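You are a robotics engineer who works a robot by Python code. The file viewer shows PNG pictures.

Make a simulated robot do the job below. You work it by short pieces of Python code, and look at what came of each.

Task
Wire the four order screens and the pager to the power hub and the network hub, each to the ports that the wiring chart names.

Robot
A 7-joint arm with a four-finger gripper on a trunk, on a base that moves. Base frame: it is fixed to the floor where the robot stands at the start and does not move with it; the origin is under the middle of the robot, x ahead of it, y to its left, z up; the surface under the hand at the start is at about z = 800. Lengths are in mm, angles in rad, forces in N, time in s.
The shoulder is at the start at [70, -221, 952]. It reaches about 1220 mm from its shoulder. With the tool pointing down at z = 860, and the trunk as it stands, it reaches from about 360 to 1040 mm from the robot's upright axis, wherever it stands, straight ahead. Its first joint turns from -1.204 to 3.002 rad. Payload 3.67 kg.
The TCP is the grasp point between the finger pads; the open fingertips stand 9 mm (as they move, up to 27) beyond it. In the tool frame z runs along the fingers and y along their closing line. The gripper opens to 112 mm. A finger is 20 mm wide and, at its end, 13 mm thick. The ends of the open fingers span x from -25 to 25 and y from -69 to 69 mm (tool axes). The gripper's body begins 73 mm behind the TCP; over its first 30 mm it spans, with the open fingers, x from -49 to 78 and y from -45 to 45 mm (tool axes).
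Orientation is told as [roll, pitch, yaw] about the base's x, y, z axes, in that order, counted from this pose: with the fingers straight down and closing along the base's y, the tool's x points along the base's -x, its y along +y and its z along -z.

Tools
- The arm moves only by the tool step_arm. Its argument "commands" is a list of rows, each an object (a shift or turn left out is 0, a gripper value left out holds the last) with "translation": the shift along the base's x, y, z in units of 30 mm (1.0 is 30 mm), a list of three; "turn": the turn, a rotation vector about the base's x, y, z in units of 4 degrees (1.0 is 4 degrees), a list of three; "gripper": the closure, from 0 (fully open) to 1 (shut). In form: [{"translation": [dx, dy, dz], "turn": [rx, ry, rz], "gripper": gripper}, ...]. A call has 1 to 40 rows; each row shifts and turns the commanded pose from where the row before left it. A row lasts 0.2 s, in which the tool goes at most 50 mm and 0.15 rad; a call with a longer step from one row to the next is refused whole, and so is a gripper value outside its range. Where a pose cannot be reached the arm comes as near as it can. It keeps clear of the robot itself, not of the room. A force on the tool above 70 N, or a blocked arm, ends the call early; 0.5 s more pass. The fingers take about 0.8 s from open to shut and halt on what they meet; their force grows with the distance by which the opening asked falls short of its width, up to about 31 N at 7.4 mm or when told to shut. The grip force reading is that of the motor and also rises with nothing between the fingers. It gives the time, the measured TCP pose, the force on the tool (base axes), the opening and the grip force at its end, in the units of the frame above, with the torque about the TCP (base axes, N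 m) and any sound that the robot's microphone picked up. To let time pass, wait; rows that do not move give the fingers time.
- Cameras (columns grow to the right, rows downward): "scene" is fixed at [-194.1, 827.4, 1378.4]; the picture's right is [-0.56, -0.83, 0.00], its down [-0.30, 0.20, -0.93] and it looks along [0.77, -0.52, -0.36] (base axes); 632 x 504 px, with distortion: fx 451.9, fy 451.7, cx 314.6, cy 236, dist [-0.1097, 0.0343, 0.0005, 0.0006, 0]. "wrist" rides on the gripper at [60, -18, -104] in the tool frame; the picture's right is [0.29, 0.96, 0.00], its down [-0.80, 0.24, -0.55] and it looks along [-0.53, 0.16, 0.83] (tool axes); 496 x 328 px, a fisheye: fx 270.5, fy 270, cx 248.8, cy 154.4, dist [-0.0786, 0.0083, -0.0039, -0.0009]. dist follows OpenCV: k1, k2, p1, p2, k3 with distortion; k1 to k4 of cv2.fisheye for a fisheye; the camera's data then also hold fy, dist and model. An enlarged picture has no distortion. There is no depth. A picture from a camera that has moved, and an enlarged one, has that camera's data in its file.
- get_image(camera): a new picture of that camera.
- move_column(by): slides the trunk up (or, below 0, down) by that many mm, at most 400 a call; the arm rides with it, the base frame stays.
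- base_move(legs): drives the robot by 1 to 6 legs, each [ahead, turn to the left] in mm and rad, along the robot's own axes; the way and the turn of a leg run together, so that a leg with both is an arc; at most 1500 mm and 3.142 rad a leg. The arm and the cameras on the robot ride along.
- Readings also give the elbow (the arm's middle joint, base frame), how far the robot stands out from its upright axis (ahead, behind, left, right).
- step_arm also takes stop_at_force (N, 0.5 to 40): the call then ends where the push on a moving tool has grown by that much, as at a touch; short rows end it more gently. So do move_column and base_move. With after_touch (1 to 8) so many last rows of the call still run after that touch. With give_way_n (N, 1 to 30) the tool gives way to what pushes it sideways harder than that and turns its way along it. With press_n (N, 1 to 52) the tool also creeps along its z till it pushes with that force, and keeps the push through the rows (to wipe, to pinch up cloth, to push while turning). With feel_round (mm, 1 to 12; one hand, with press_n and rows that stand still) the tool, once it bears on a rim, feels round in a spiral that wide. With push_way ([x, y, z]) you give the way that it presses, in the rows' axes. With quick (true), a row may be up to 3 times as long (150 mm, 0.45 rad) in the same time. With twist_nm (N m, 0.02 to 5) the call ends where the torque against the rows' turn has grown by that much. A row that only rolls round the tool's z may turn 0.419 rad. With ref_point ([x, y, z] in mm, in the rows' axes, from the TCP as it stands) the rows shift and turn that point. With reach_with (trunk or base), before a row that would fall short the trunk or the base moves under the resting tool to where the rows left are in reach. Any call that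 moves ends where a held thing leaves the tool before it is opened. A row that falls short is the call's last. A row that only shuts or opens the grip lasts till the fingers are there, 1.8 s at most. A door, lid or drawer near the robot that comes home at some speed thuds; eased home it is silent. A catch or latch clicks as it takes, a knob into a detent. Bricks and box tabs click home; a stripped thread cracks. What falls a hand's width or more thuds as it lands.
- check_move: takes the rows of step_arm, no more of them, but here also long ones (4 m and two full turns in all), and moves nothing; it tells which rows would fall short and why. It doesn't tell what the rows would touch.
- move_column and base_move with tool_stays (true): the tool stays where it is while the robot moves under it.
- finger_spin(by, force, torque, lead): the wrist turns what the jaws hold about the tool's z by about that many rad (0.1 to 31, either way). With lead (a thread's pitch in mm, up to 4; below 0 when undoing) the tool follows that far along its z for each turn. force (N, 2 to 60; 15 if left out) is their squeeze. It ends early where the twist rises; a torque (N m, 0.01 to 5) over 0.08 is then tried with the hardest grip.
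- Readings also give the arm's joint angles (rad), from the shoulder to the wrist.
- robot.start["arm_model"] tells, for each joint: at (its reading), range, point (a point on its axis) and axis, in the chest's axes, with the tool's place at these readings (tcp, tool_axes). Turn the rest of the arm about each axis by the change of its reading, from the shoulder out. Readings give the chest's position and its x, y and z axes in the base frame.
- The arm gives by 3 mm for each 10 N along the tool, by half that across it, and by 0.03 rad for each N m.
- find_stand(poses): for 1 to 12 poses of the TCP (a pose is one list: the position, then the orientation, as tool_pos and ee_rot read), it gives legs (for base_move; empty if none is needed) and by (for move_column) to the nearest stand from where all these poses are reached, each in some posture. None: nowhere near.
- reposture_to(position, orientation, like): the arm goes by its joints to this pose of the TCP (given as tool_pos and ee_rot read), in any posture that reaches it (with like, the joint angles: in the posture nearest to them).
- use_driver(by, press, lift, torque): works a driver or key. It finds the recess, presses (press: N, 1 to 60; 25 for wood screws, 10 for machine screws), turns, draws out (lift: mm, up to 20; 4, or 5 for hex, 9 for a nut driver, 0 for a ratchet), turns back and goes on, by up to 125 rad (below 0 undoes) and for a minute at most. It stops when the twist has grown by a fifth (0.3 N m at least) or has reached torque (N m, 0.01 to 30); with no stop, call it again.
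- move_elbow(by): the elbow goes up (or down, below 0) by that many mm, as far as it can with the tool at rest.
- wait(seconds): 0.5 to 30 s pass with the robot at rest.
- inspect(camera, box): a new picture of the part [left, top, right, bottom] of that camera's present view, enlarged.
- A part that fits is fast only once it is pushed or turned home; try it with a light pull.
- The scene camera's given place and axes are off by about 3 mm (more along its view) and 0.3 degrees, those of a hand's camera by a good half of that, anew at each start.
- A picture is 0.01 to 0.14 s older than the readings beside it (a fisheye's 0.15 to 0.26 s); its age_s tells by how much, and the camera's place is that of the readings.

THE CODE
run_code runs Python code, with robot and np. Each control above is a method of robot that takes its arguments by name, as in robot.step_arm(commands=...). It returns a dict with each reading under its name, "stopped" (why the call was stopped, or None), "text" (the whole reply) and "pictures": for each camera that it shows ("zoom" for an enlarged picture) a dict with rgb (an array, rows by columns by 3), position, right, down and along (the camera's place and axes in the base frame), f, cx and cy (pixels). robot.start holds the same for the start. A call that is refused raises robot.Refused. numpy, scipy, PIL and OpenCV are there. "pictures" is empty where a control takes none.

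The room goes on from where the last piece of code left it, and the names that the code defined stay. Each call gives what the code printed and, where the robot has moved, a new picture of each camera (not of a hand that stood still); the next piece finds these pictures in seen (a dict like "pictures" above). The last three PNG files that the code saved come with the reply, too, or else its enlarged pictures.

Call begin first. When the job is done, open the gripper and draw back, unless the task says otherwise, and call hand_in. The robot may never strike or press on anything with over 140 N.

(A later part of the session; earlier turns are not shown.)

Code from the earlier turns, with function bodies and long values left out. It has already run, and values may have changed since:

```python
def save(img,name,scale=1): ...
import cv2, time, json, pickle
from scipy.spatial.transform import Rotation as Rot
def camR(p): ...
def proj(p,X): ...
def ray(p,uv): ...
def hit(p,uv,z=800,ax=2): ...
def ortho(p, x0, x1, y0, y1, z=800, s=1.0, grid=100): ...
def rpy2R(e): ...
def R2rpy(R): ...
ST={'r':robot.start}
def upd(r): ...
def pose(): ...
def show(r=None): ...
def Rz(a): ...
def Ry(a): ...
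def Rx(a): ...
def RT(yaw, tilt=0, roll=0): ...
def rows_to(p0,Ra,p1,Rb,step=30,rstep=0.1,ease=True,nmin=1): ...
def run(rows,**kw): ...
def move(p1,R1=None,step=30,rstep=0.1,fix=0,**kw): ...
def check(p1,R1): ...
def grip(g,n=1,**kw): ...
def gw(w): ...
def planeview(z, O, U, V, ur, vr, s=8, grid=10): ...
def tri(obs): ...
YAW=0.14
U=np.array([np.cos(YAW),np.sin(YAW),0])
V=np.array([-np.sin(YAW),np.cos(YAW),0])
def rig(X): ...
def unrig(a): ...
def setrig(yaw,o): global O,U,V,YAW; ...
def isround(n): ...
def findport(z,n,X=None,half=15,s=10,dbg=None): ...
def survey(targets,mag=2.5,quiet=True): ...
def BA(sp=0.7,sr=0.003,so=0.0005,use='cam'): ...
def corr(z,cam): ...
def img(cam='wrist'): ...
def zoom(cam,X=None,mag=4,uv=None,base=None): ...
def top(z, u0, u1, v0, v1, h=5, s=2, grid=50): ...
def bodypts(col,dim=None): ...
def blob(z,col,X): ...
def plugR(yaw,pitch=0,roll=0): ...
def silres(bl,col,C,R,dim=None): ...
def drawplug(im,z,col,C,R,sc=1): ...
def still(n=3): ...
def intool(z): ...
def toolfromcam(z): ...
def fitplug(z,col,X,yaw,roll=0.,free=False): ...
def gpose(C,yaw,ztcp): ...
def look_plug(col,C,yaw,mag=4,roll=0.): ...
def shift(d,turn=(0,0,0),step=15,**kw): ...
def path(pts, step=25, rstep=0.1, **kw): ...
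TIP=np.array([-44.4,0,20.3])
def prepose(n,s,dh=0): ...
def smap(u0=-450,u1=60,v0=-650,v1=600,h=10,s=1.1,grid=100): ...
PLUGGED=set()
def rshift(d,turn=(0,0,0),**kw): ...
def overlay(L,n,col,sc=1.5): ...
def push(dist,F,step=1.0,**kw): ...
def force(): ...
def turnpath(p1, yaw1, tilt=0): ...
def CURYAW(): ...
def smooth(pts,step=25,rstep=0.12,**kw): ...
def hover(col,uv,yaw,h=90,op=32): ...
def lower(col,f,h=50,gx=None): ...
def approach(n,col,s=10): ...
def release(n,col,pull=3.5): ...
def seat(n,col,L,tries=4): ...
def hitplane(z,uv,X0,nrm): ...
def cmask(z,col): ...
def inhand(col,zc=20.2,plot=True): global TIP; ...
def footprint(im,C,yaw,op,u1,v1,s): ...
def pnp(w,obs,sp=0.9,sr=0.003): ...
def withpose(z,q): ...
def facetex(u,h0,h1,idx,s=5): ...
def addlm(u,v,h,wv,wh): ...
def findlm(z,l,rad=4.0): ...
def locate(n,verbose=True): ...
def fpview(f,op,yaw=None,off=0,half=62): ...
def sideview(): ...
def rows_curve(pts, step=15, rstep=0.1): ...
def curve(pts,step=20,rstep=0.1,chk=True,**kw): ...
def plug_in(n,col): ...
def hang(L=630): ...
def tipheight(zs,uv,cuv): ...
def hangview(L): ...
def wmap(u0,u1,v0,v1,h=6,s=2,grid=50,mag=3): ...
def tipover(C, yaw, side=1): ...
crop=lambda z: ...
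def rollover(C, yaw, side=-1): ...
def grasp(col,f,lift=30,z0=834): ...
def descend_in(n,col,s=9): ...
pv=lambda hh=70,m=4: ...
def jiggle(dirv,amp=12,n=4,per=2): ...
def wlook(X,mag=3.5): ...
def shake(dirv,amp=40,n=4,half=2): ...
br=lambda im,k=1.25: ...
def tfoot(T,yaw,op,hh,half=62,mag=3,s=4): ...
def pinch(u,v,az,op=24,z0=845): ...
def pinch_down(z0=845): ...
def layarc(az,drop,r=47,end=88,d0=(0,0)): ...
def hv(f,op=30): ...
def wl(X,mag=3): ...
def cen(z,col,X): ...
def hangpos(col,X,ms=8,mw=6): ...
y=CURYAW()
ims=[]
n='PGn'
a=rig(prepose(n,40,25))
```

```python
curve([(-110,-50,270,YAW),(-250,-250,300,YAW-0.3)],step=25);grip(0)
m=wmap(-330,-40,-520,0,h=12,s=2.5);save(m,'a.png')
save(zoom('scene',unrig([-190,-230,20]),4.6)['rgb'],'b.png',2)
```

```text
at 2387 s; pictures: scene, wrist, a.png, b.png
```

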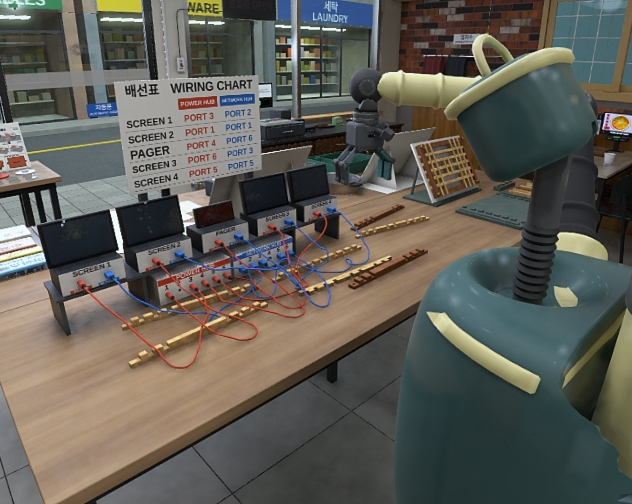

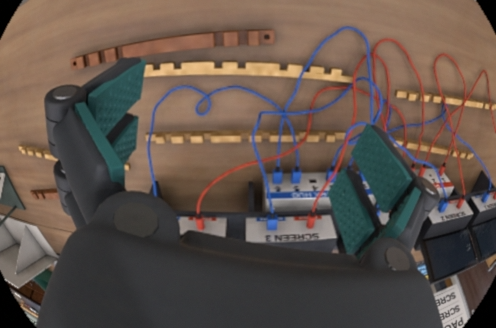

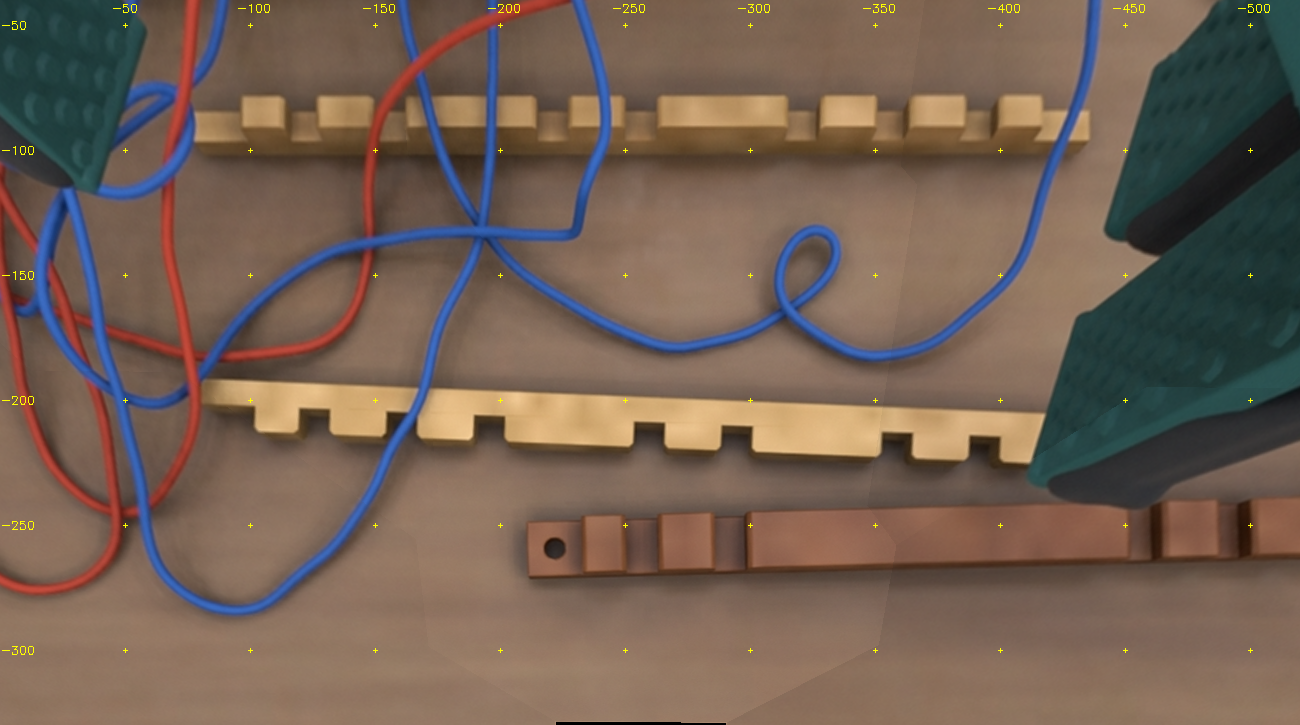

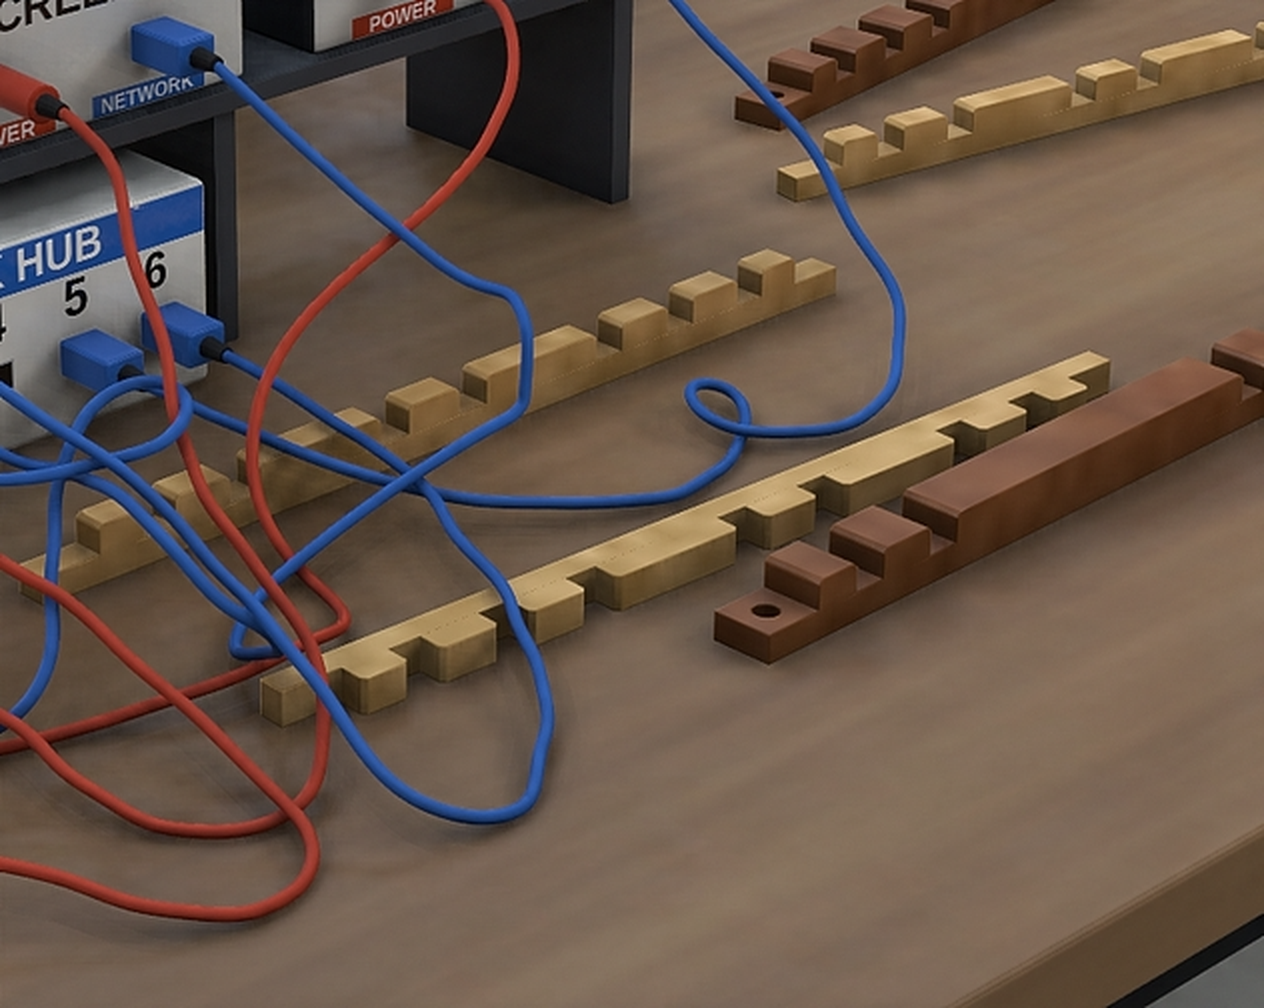

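```python
grip(gw(60))
yw=YAW+np.pi/2
curve([(-215,-310,220,YAW+0.8),(-212,-326,110,yw)],step=18,rstep=0.12)
m=wmap(-290,-150,-450,-180,h=12,s=5,grid=20,mag=2.5);save(m,'a.png');print(ST['r']['joint angles'],rig(pose()[0]))
def Rroll(th,yw): return Rot.from_rotvec(th*np.array([np.cos(yw),np.sin(yw),0])).as_matrix()@RT(yw)
Rr=Rroll(np.radians(45),yw);print('tool z in rig',Rr[:,2]@U,Rr[:,2]@V,Rr[2,2])
print(check(unrig([-215,-326,35]),Rr)[:300])
```

```text
[2.323, 1.056, 0.988, 1.948, -1.215, -1.534, -0.831] [-208.24 -327.41  105.9 ]
tool z in rig -0.7071067811865476 2.5102109388033775e-17 -0.7071067811865475
every row is in reach
at 2393 s; pictures: scene, wrist, a.png
```

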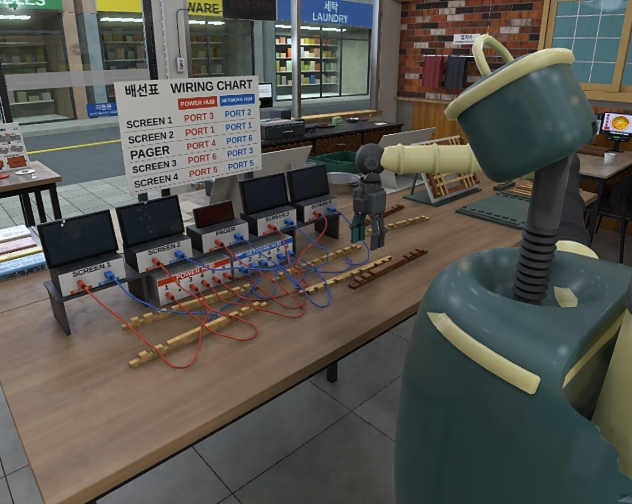

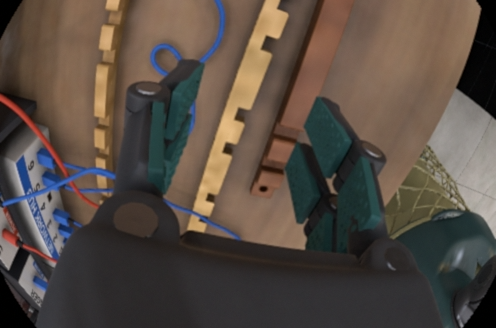

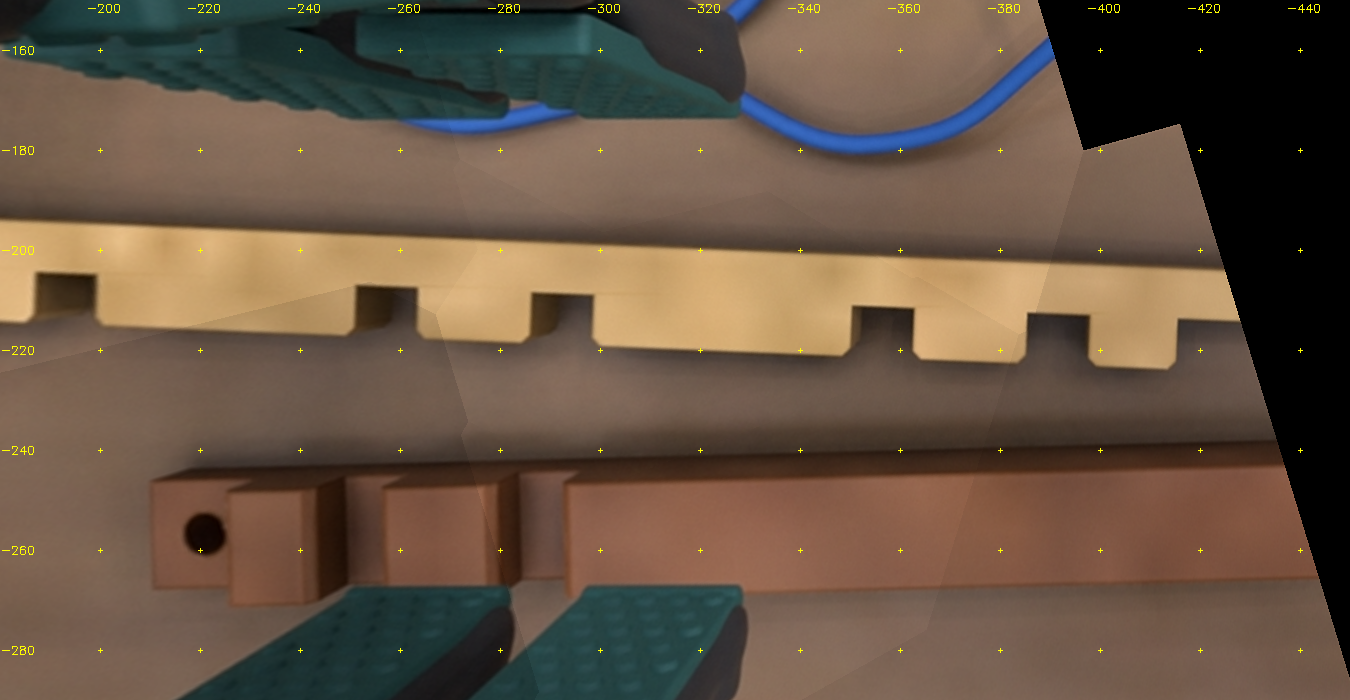

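```python
yD=YAW+np.radians(87.7)
grip(gw(29))
move(unrig([-210,-324.5,62]),RT(yD),step=10,fix=1)
z=zoom('wrist',unrig([-210,-324.5,12]),3);pt,Rt=toolfromcam(z);print(rig(pt),rig(pose()[0]))
im=tfoot((-210,-324.5),yD,29,12,s=6);save(im,'a.png')
```

```text
[-210.78 -322.82   61.51] [-209.68 -325.56   62.8 ]
tool by camera [-210.78 -322.82   61.51] by reading [-209.68 -325.56   62.8 ]
at 2396 s; pictures: scene, wrist, a.png
```

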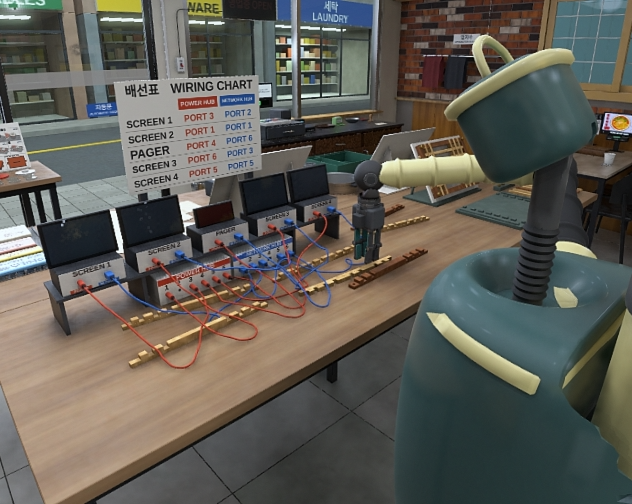

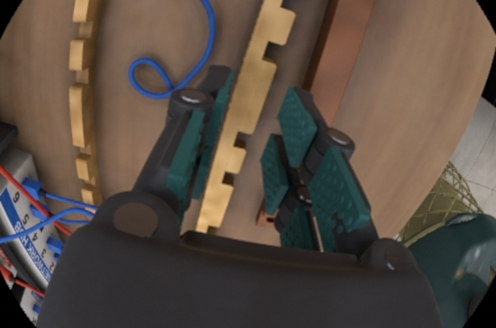

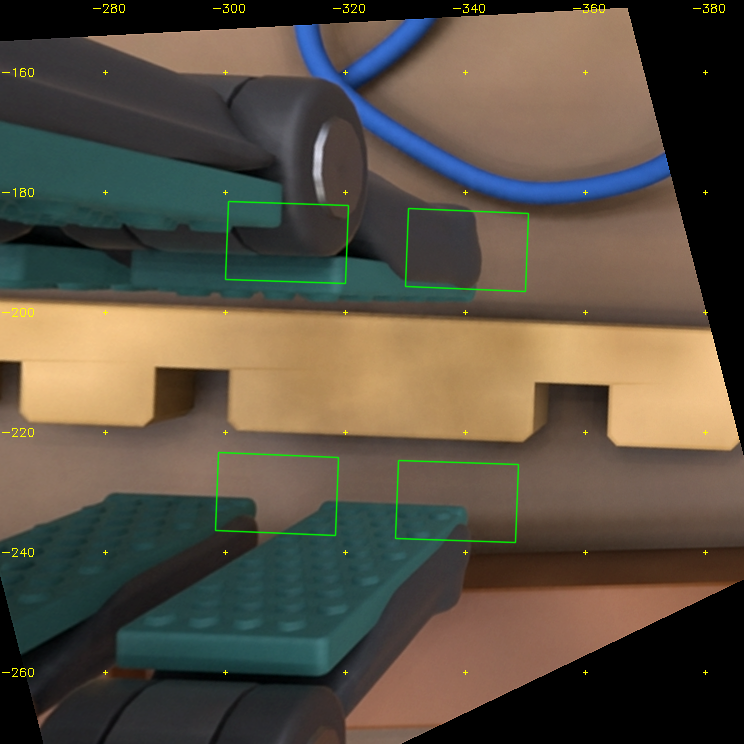

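```python
rshift([0,-3,0]);p,R=pose();shift([0,0,836-p[2]],step=4,stop_at_force=3);show()
r=upd(robot.step_arm(commands=[dict(translation=[0,0,-0.8/30])]*16,stop_at_force=2.5));show()
zt=pose()[0][2]
if zt<830:
    shift([0,0,4.5]);grip(1,1);still(1);show()
    PG0,RG0=pose();print('k',PG0[2]-zt)
z=zoom('scene',unrig([-210,-300,20]),8);w=zoom('wrist',unrig([-210,-324.5,12]),2.2)
save(np.hstack([z['rgb'][:496],w['rgb']]),'a.png',1.3)
```

```text
t 2398.8 p [718.3, 30.7, 835.0] rpy [0.001, -0.002, 1.688] F [0.0, -0.3, 0.7] T [-0.02, -0.03, -0.02] w 28.7 ff 0.1 stop None
t 2401.7 p [717.1, 32.8, 828.0] rpy [0.001, -0.002, 1.688] F [0.2, -0.4, 0.9] T [0.02, 0.01, 0.02] w 28.7 ff 0.2 stop stopped in row 12: the force on the tool changed by as much as was asked; the commanded pose now lies on the row's line, as far along as the tool got
t 2403.0 p [718.3, 31.5, 832.1] rpy [0.004, 0.004, 1.687] F [0.4, 0.7, -0.2] T [0.05, 0.0, 0.04] w 19.9 ff 30.5 stop None
k 4.100000000000023
at 2403 s; pictures: scene, wrist, a.png
```

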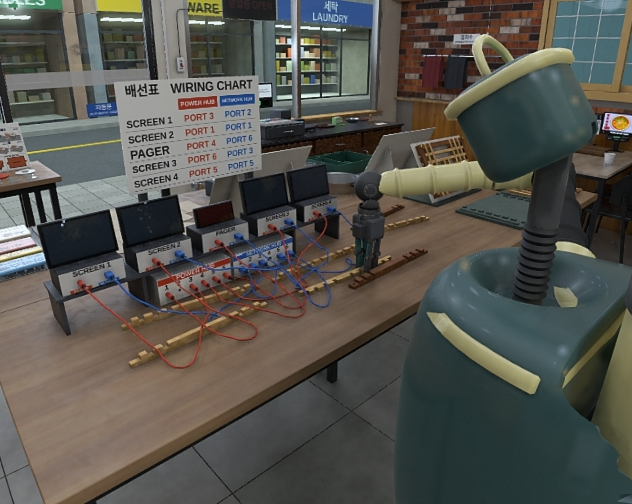

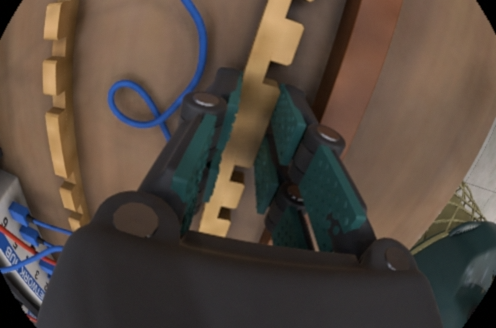

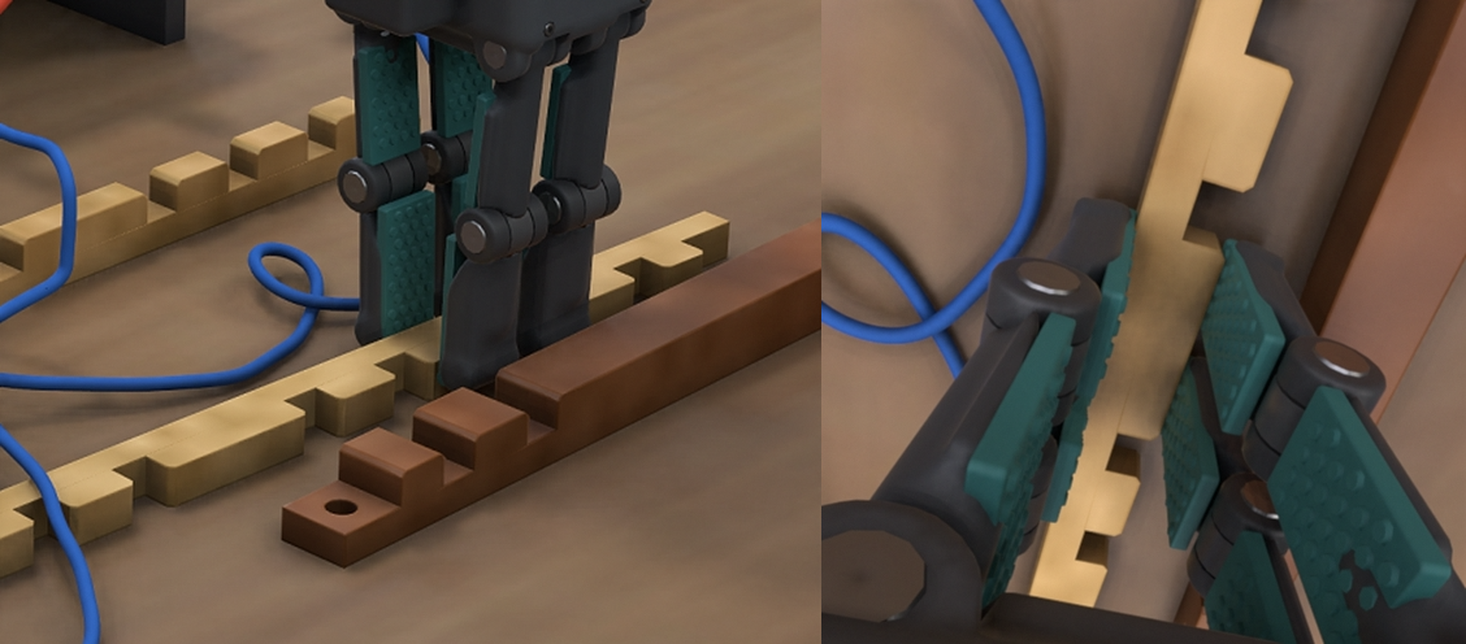

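```python
c0=rig(PG0);uP0=c0[0]+10;vP=c0[1];print(c0)
def slatpose(uP,hP,th,yw):
    c=np.array([np.sin(th),np.cos(th)]);a=np.array([-np.cos(th),np.sin(th)])
    t=np.array([uP,hP])+31.6*c+10*a
    return unrig([t[0],vP,t[1]]),Rroll(th,yw)
yE=YAW+np.radians(91.3)
shift([0,0,10],step=3);show()
for k,(uP,th) in enumerate([(uP0-2,15),(uP0-8,30),(-218,45)]):
    p1,R1=slatpose(uP,12,np.radians(th),yD+(yE-yD)*(k+1)/3)
    r=move(p1,R1,step=4,rstep=0.04,stop_at_force=6)
    show()
    if r['stopped']: break
z=zoom('scene',unrig([-210,-270,40]),5);w=zoom('wrist',unrig([-225,-324.5,12]),2)
save(np.hstack([z['rgb'][:496],w['rgb']]),'a.png',1.3);print(ST['r']['joint angles'])
```

```text
[-209.15 -328.68   32.1 ]
t 2404.7 p [718.7, 33.0, 840.9] rpy [0.006, 0.007, 1.687] F [0.6, -1.2, -1.1] T [-0.03, -0.01, 0.03] w 19.9 ff 30.8 stop None
t 2407.1 p [724.1, 29.9, 843.4] rpy [0.257, -0.001, 1.699] F [-0.4, -0.2, -0.8] T [-0.03, 0.01, 0.0] w 19.9 ff 31.1 stop None
t 2409.5 p [726.8, 34.4, 845.6] rpy [0.524, -0.004, 1.732] F [-0.3, 0.1, 0.0] T [-0.03, 0.01, -0.02] w 19.9 ff 31.0 stop None
t 2412.0 p [725.1, 33.1, 842.9] rpy [0.788, 0.004, 1.752] F [-0.1, -1.0, -0.9] T [-0.01, -0.03, -0.02] w 19.9 ff 30.8 stop None
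[2.222, 0.682, 0.625, 1.569, -0.691, -1.852, -1.138]
at 2412 s; pictures: scene, wrist, a.png
```

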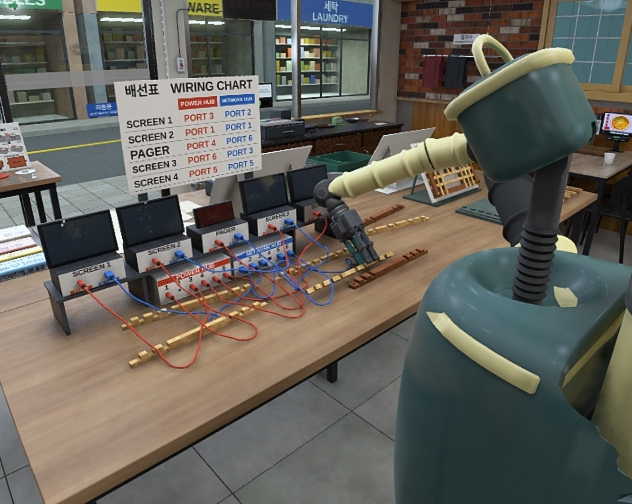

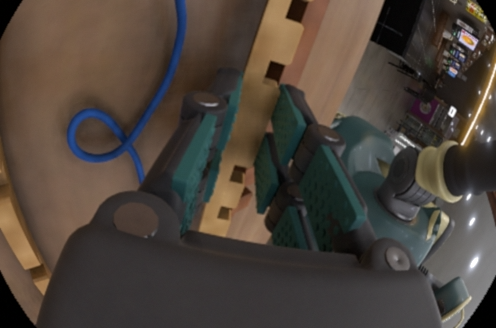

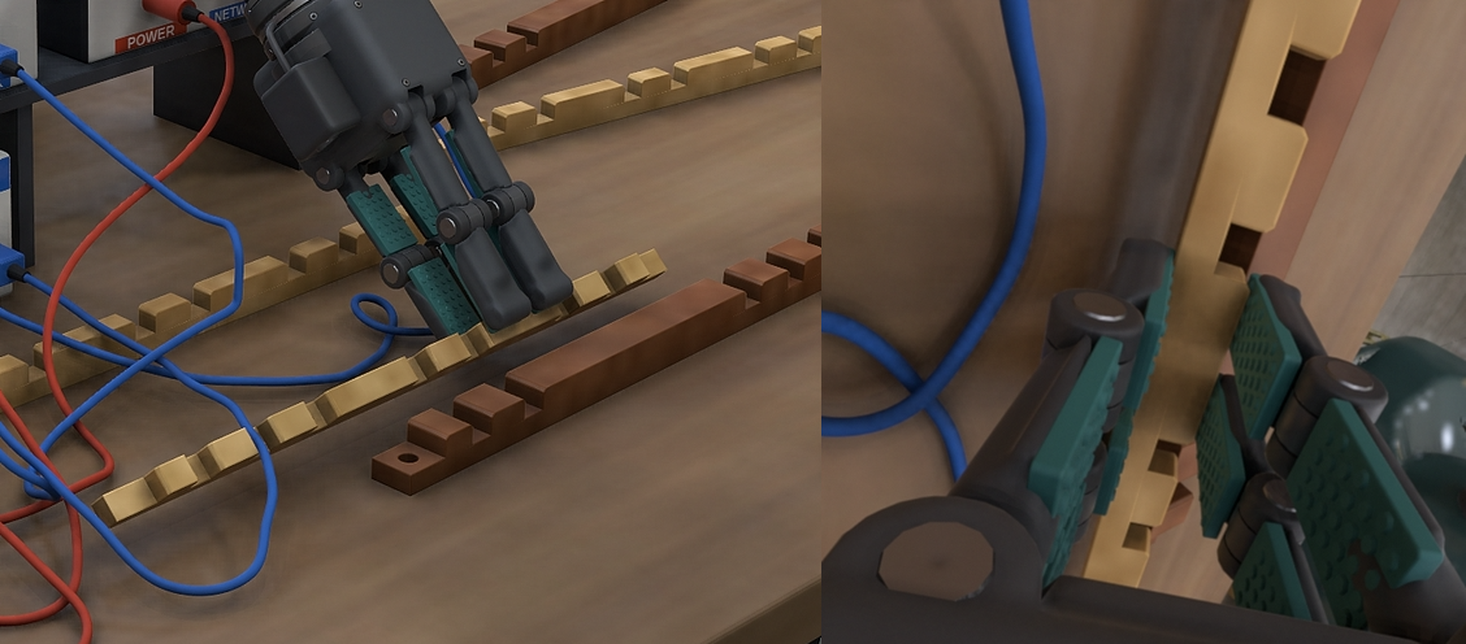

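```python
r=upd(robot.step_arm(commands=[dict(translation=[0,0,-0.7/30])]*20,stop_at_force=2.0));show();print(rig(pose()[0]))
shift([0,0,1.3])
def eview(): 
    return [zoom('scene',unrig(X),12) for X in ([-255,-225,10],[-250,-550,10])]
def eshift(a,b):
    out=[]
    for p,q in zip(a,b):
        g=lambda z:np.float32(cv2.cvtColor(z['rgb'],cv2.COLOR_RGB2GRAY))[190:340,230:400]
        (dx,dy),_=cv2.phaseCorrelate(g(p),g(q),cv2.createHanningWindow((170,150),cv2.CV_32F));out.append((round(dx,1),round(dy,1)))
    return out
E0=eview()
rshift([-6,0,0],step=1.5);E1=eview();print(eshift(E0,E1),rig(pose()[0]))
z=zoom('scene',unrig([-230,-270,15]),7);w=zoom('wrist',unrig([-235,-380,12]),2.5)
save(np.hstack([z['rgb'][:496],w['rgb']]),'a.png',1.3);save(np.hstack([e['rgb'] for e in E1]),'b.png')
```

```text
t 2415.6 p [726.1, 32.9, 833.7] rpy [0.788, 0.002, 1.752] F [0.1, 0.4, 1.6] T [-0.03, 0.01, 0.0] w 19.9 ff 30.6 stop stopped in row 16: the force on the tool changed by as much as was asked; the commanded pose now lies on the row's line, as far along as the tool got
[-201.23 -328.5    33.7 ]
[(0.1, 0.1), (-0.0, -0.0)] [-208.74 -327.33   34.4 ]
at 2418 s; pictures: scene, wrist, a.png, b.png
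```

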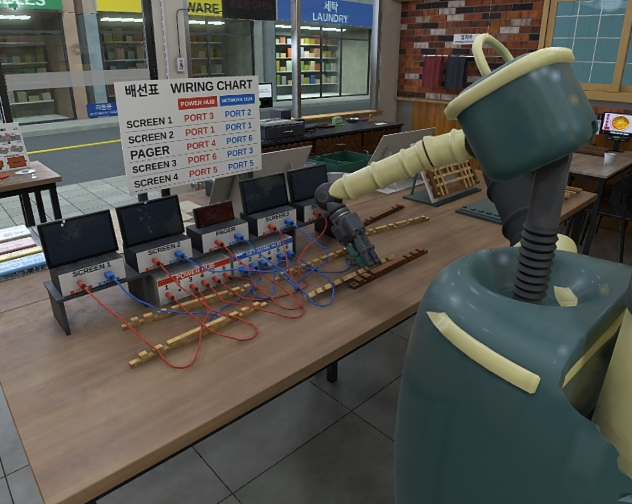

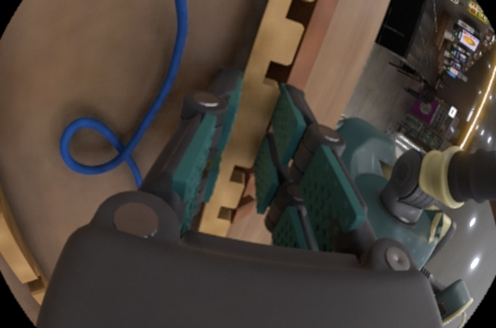

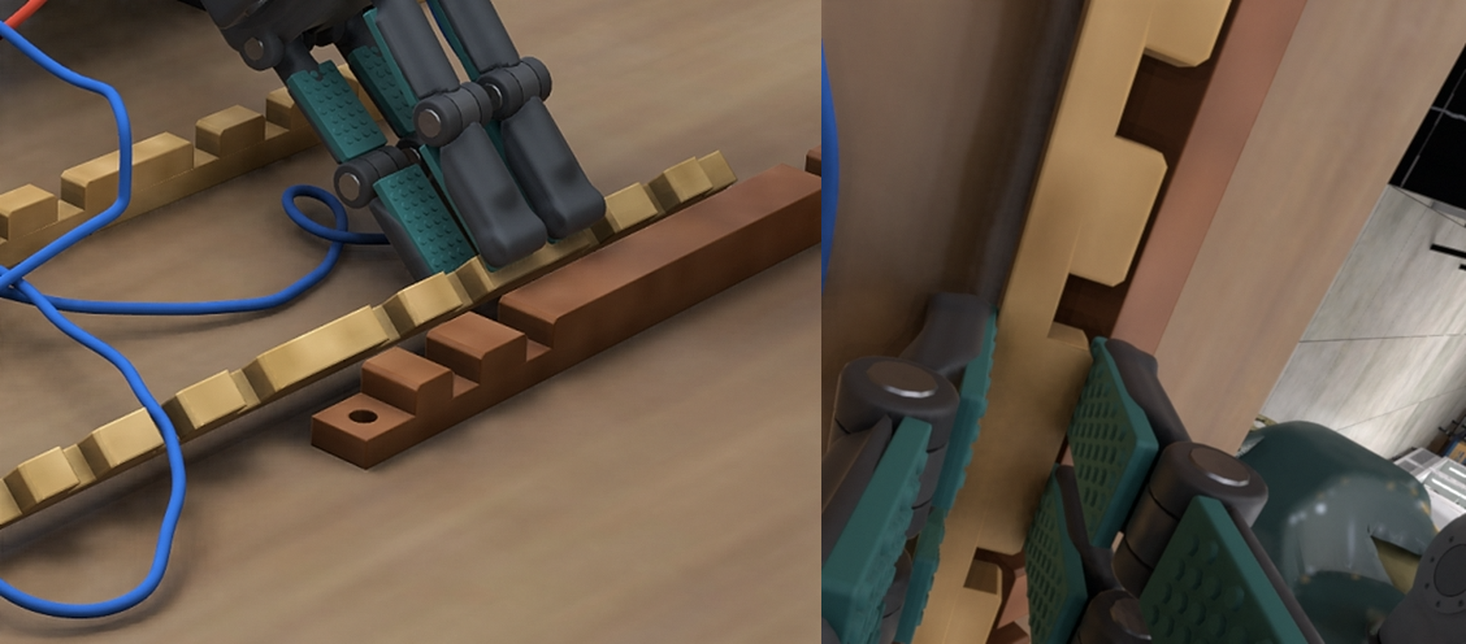

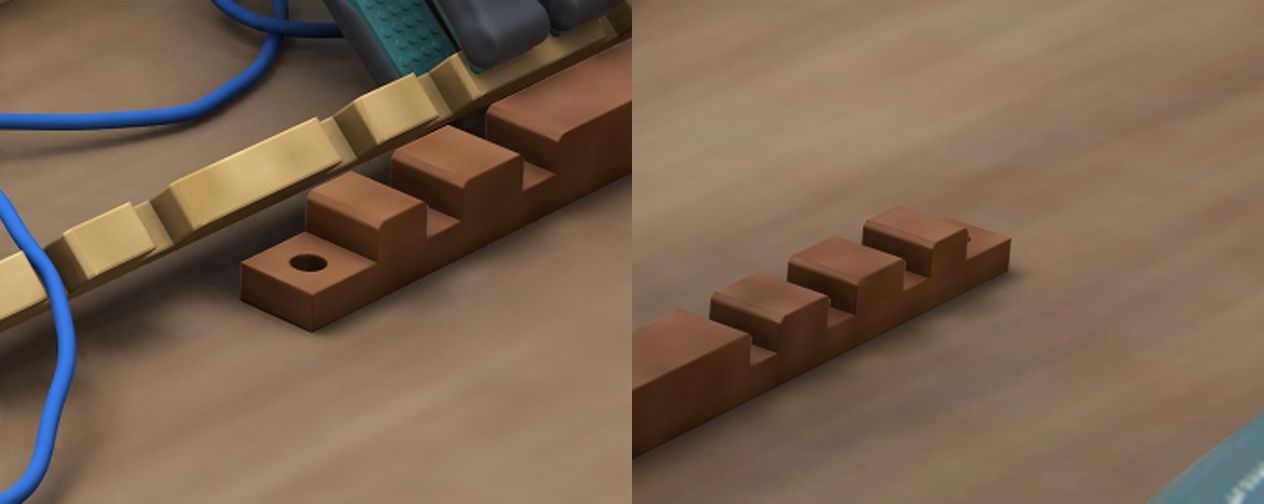

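```python
shift([0,0,-0.4])
for k in range(5):
    rshift([-1.3,0,0],step=1.3);E1=eview();s=eshift(E0,E1);print(s,rig(pose()[0]),ST['r']['wrist_force'])
    if max(abs(x) for t in s for x in t)>1.0: break
z=zoom('scene',unrig([-230,-270,15]),7);w=zoom('wrist',unrig([-235,-380,12]),2.5)
save(np.hstack([z['rgb'][:496],w['rgb']]),'a.png',1.3)
```

```text
[(0.2, -0.0), (-0.0, -0.1)] [-210.49 -327.56   33.5 ] [0.0, 0.1, -0.2]
[(0.1, -0.1), (-0.1, -0.1)] [-212.95 -328.39   32.9 ] [0.5, 0.4, -1.1]
[(0.1, -0.1), (-0.1, -0.1)] [-211.93 -328.35   33.4 ] [1.0, -0.7, 0.3]
[(1.1, 0.2), (4.4, 1.2)] [-214.23 -328.8    32.9 ] [-0.2, -0.3, 0.1]
at 2423 s; pictures: scene, wrist, a.png
```

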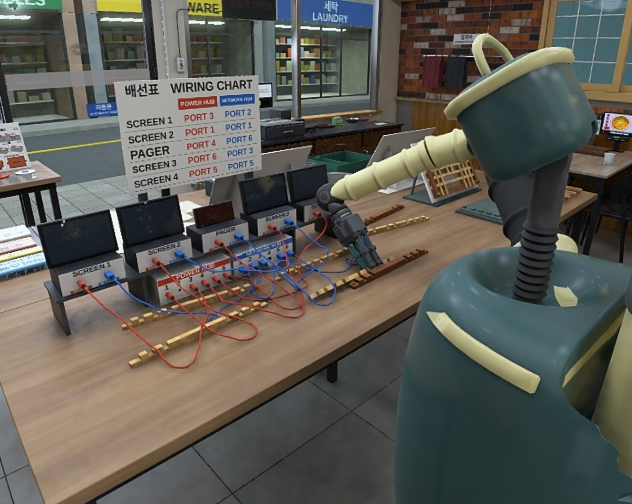

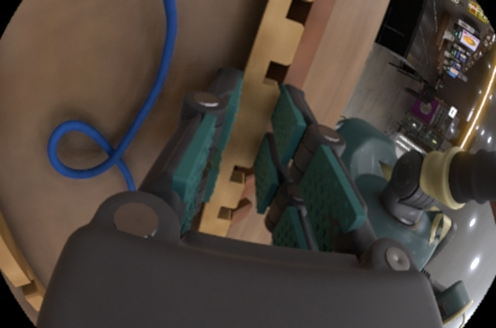

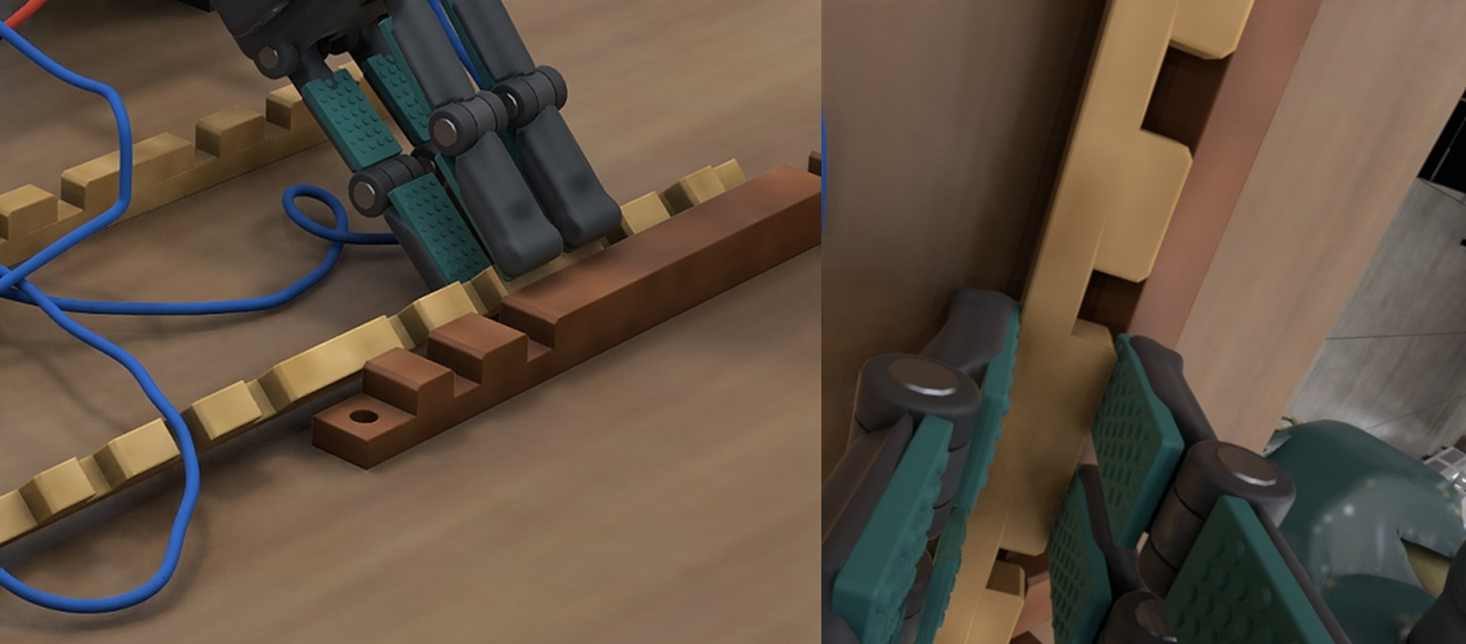

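```python
shift([0,0,0.8]);grip(gw(26));still(2);show()
a1=zoom('scene',unrig([-230,-270,15]),7)['rgb']
p,R=pose();shift(-R[:,2]*12+np.array([0,0,0.5]),step=1.5)
a2=zoom('scene',unrig([-230,-270,15]),7)['rgb']
save(np.hstack([a1,a2]),'a.png',1.3);show()
```

```text
t 2424.8 p [713.1, 30.4, 834.3] rpy [0.788, 0.0, 1.75] F [-0.3, 0.0, 3.1] T [-0.03, 0.01, -0.03] w 26.2 ff 0.1 stop None
t 2427.7 p [723.1, 33.5, 842.7] rpy [0.787, 0.0, 1.75] F [0.6, -0.8, -0.4] T [-0.01, -0.04, -0.02] w 26.4 ff 0.1 stop None
at 2428 s; pictures: scene, wrist, a.png
```

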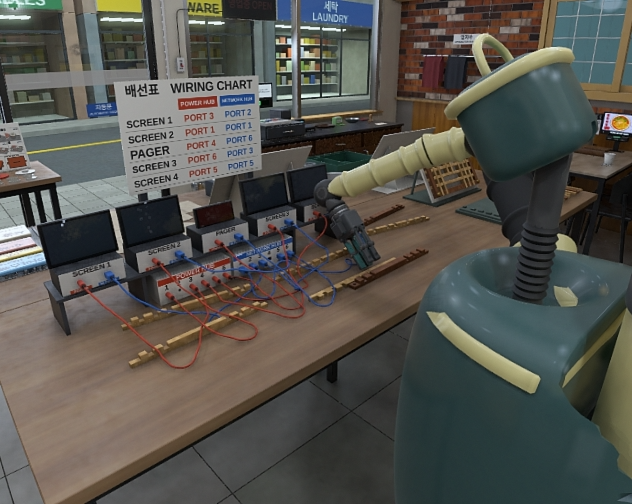

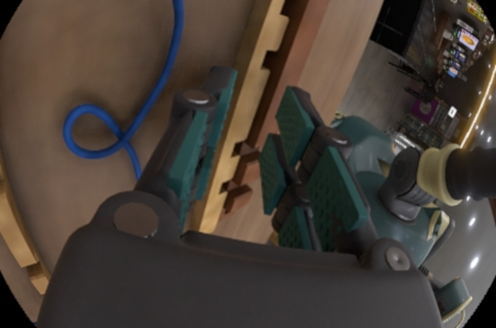

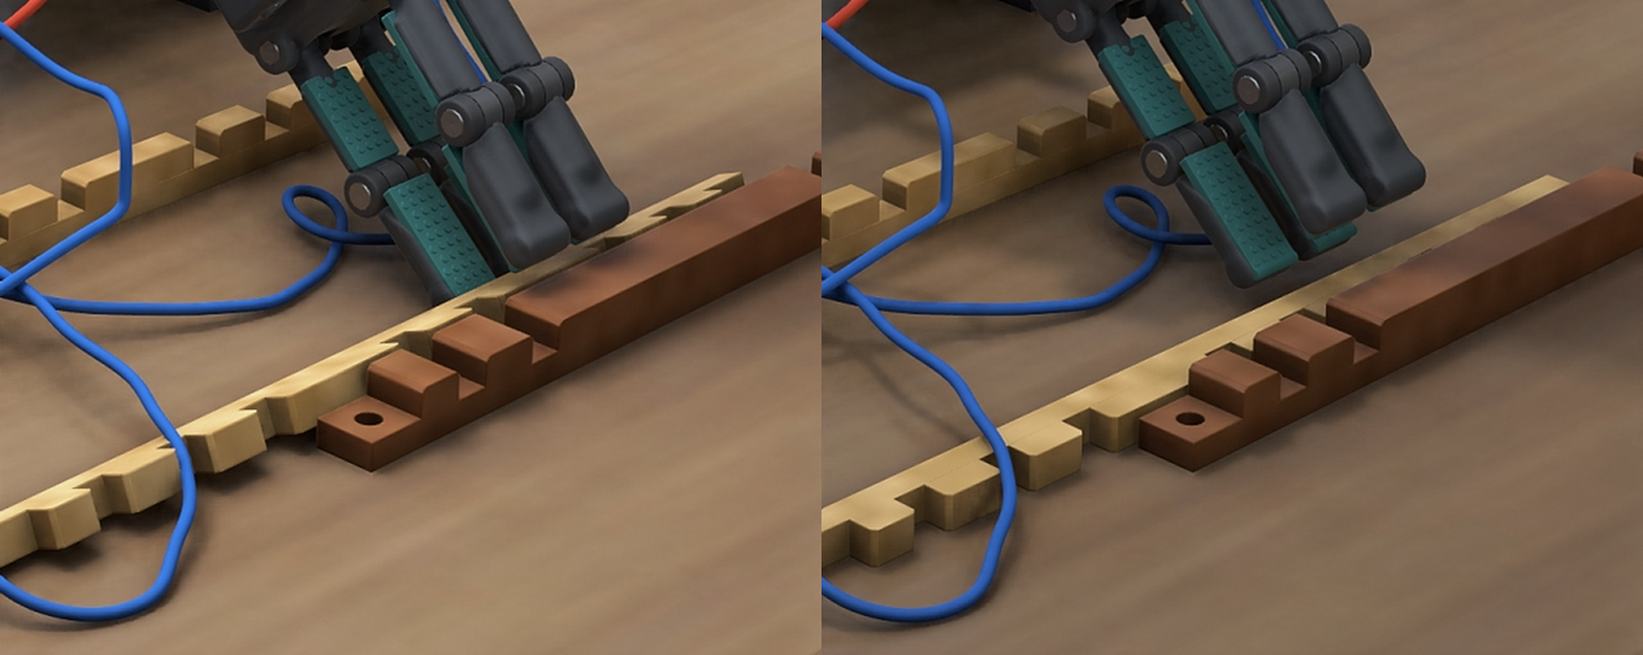

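```python
p,R=pose();shift(-R[:,2]*15+np.array([0,0,25]),step=6)
move(unrig([-215,-326,130]),RT(YAW+np.pi/2),step=10,rstep=0.08)
grip(gw(70))
curve([(-235,-300,190,YAW+np.pi/2)],step=15)
m=wmap(-310,-150,-470,-60,h=12,s=3.2,grid=20,mag=2.5);save(m,'a.png');print(ST['r']['joint angles'],rig(pose()[0]))
```

```text
[2.779, 0.801, 0.513, 1.951, -0.895, -1.344, -0.96] [-234.85 -300.78  190.  ]
at 2436 s; pictures: scene, wrist, a.png
```

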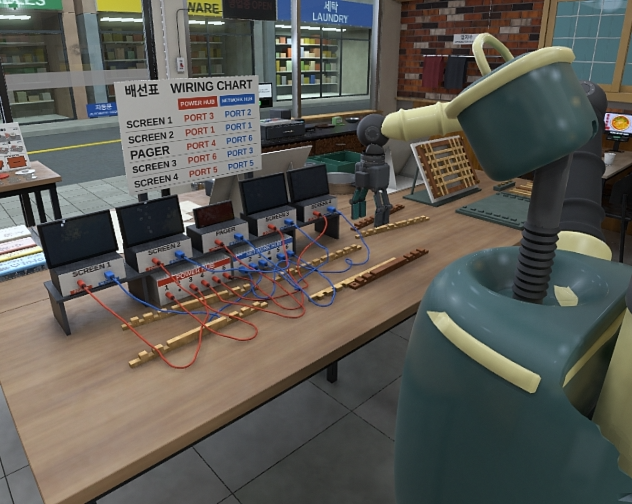

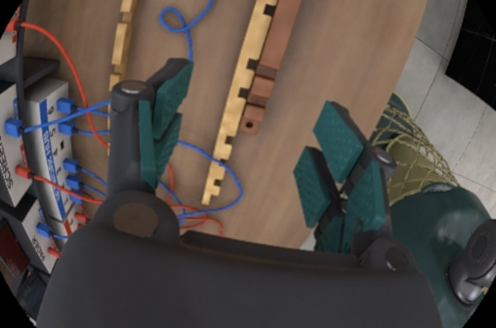

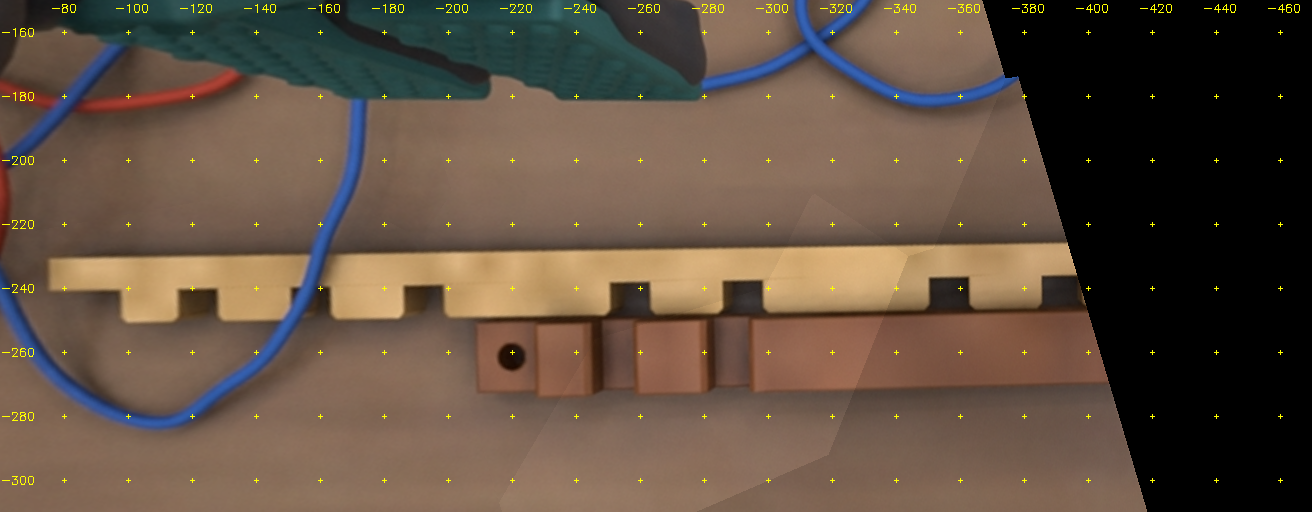

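```python
grip(1)
move(unrig([-230.5,-259,60]),RT(YAW+np.pi/2),step=12,fix=1)
z=zoom('wrist',unrig([-235,-290,12]),3);pt,Rt=toolfromcam(z);print(rig(pt),rig(pose()[0]))
shift([0,0,845-pose()[0][2]],step=4,stop_at_force=3)
r=upd(robot.step_arm(commands=[dict(translation=[0,0,-0.7/30])]*14,stop_at_force=2.5));show()
if pose()[0][2]<842:
    shift([0,0,-0.5]);show()
    rshift([26,0,0],step=2,stop_at_force=8);show()
    shift([0,0,40],step=6)
z=zoom('scene',unrig([-220,-260,15]),5);save(z['rgb'],'a.png',1.6)
```

```text
[-229.43 -258.3    59.69] [-228.52 -260.88   60.7 ]
t 2445.8 p [688.0, 97.2, 837.6] rpy [0.004, 0.004, 1.73] F [0.1, 0.3, 1.3] T [0.04, 0.04, 0.03] w 0.1 ff 23.9 stop stopped in row 11: the force on the tool changed by as much as was asked; the commanded pose now lies on the row's line, as far along as the tool got
t 2446.1 p [688.0, 97.2, 837.6] rpy [0.004, 0.004, 1.73] F [-0.6, -0.4, 1.2] T [-0.01, 0.0, -0.01] w 0.1 ff 23.7 stop None
t 2449.7 p [711.9, 100.6, 838.7] rpy [0.006, 0.005, 1.732] F [-0.9, -0.8, 1.0] T [0.03, -0.03, 0.03] w 0.1 ff 23.4 stop None
at 2452 s; pictures: scene, wrist, a.png
```

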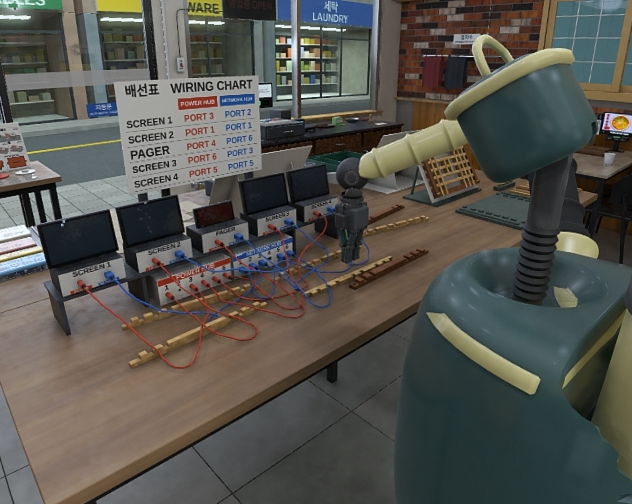

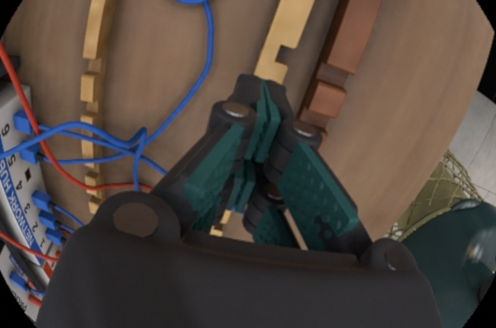

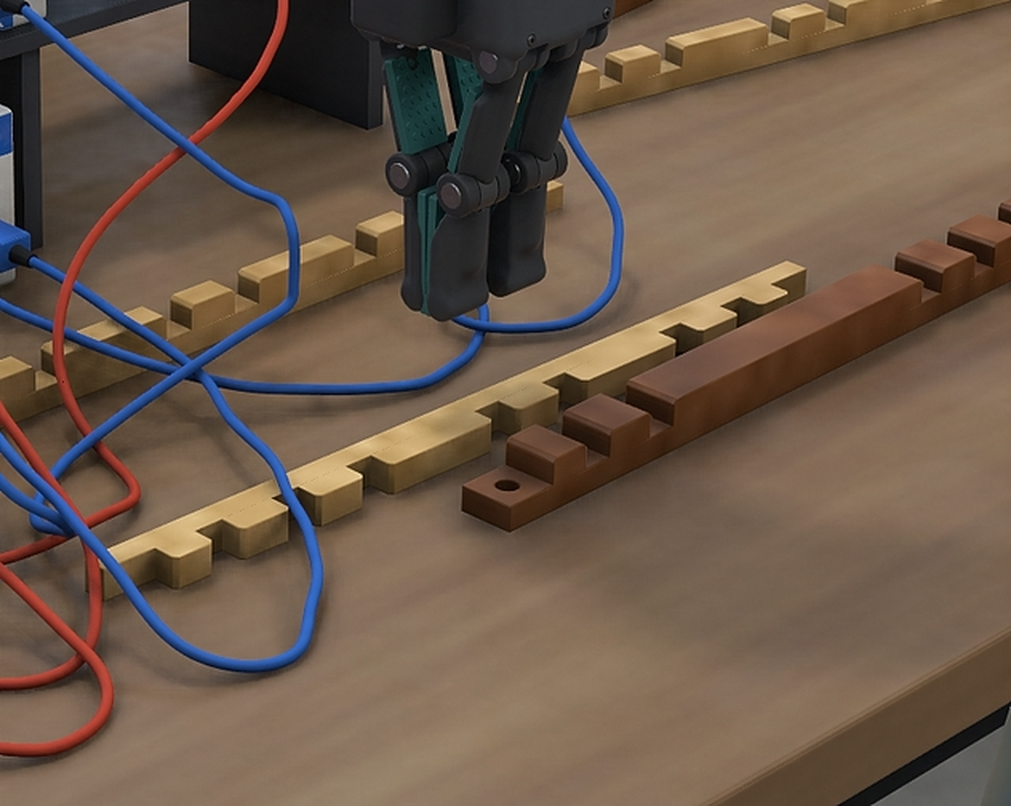

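```python
grip(gw(70))
curve([(-225,-320,170,YAW+np.pi/2)],step=15)
m=wmap(-310,-150,-470,-120,h=12,s=3.6,grid=20,mag=2.5);save(m,'a.png');print(ST['r']['joint angles'],rig(pose()[0]))
yS=YAW+np.radians(80)
def rows_path(poses,step=60,rstep=0.25):
    p0,Ra=pose();rows=[]
    for p1,R1 in poses: rows+=rows_to(p0,Ra,p1,R1,step,rstep,False);p0,Ra=p1,R1
    return rows
path=[(unrig([-330,-425,150]),RT(yS)),(unrig([-340,-420,110]),Rroll(np.radians(-72),yS)),(unrig([-335,-420,45]),Rroll(np.radians(-72),yS)),(unrig([-300,-427,31]),Rroll(np.radians(-72),yS))]
print(robot.check_move(commands=rows_path(path))['text'])
```

```text
[2.758, 0.81, 0.483, 1.932, -0.913, -1.321, -0.993] [-223.3  -318.17  170.  ]
would fall short: row 8, 9, 10, 11, 12 (row 8: joint 4 at its end (1 is at the shoulder); short by 8.0 mm and 0.209 rad; the last pose is in reach with the trunk moved by 100.0 mm; with reach_with the robot looks for a place from which the rows are in reach)
at 2456 s; pictures: scene, wrist, a.png
```

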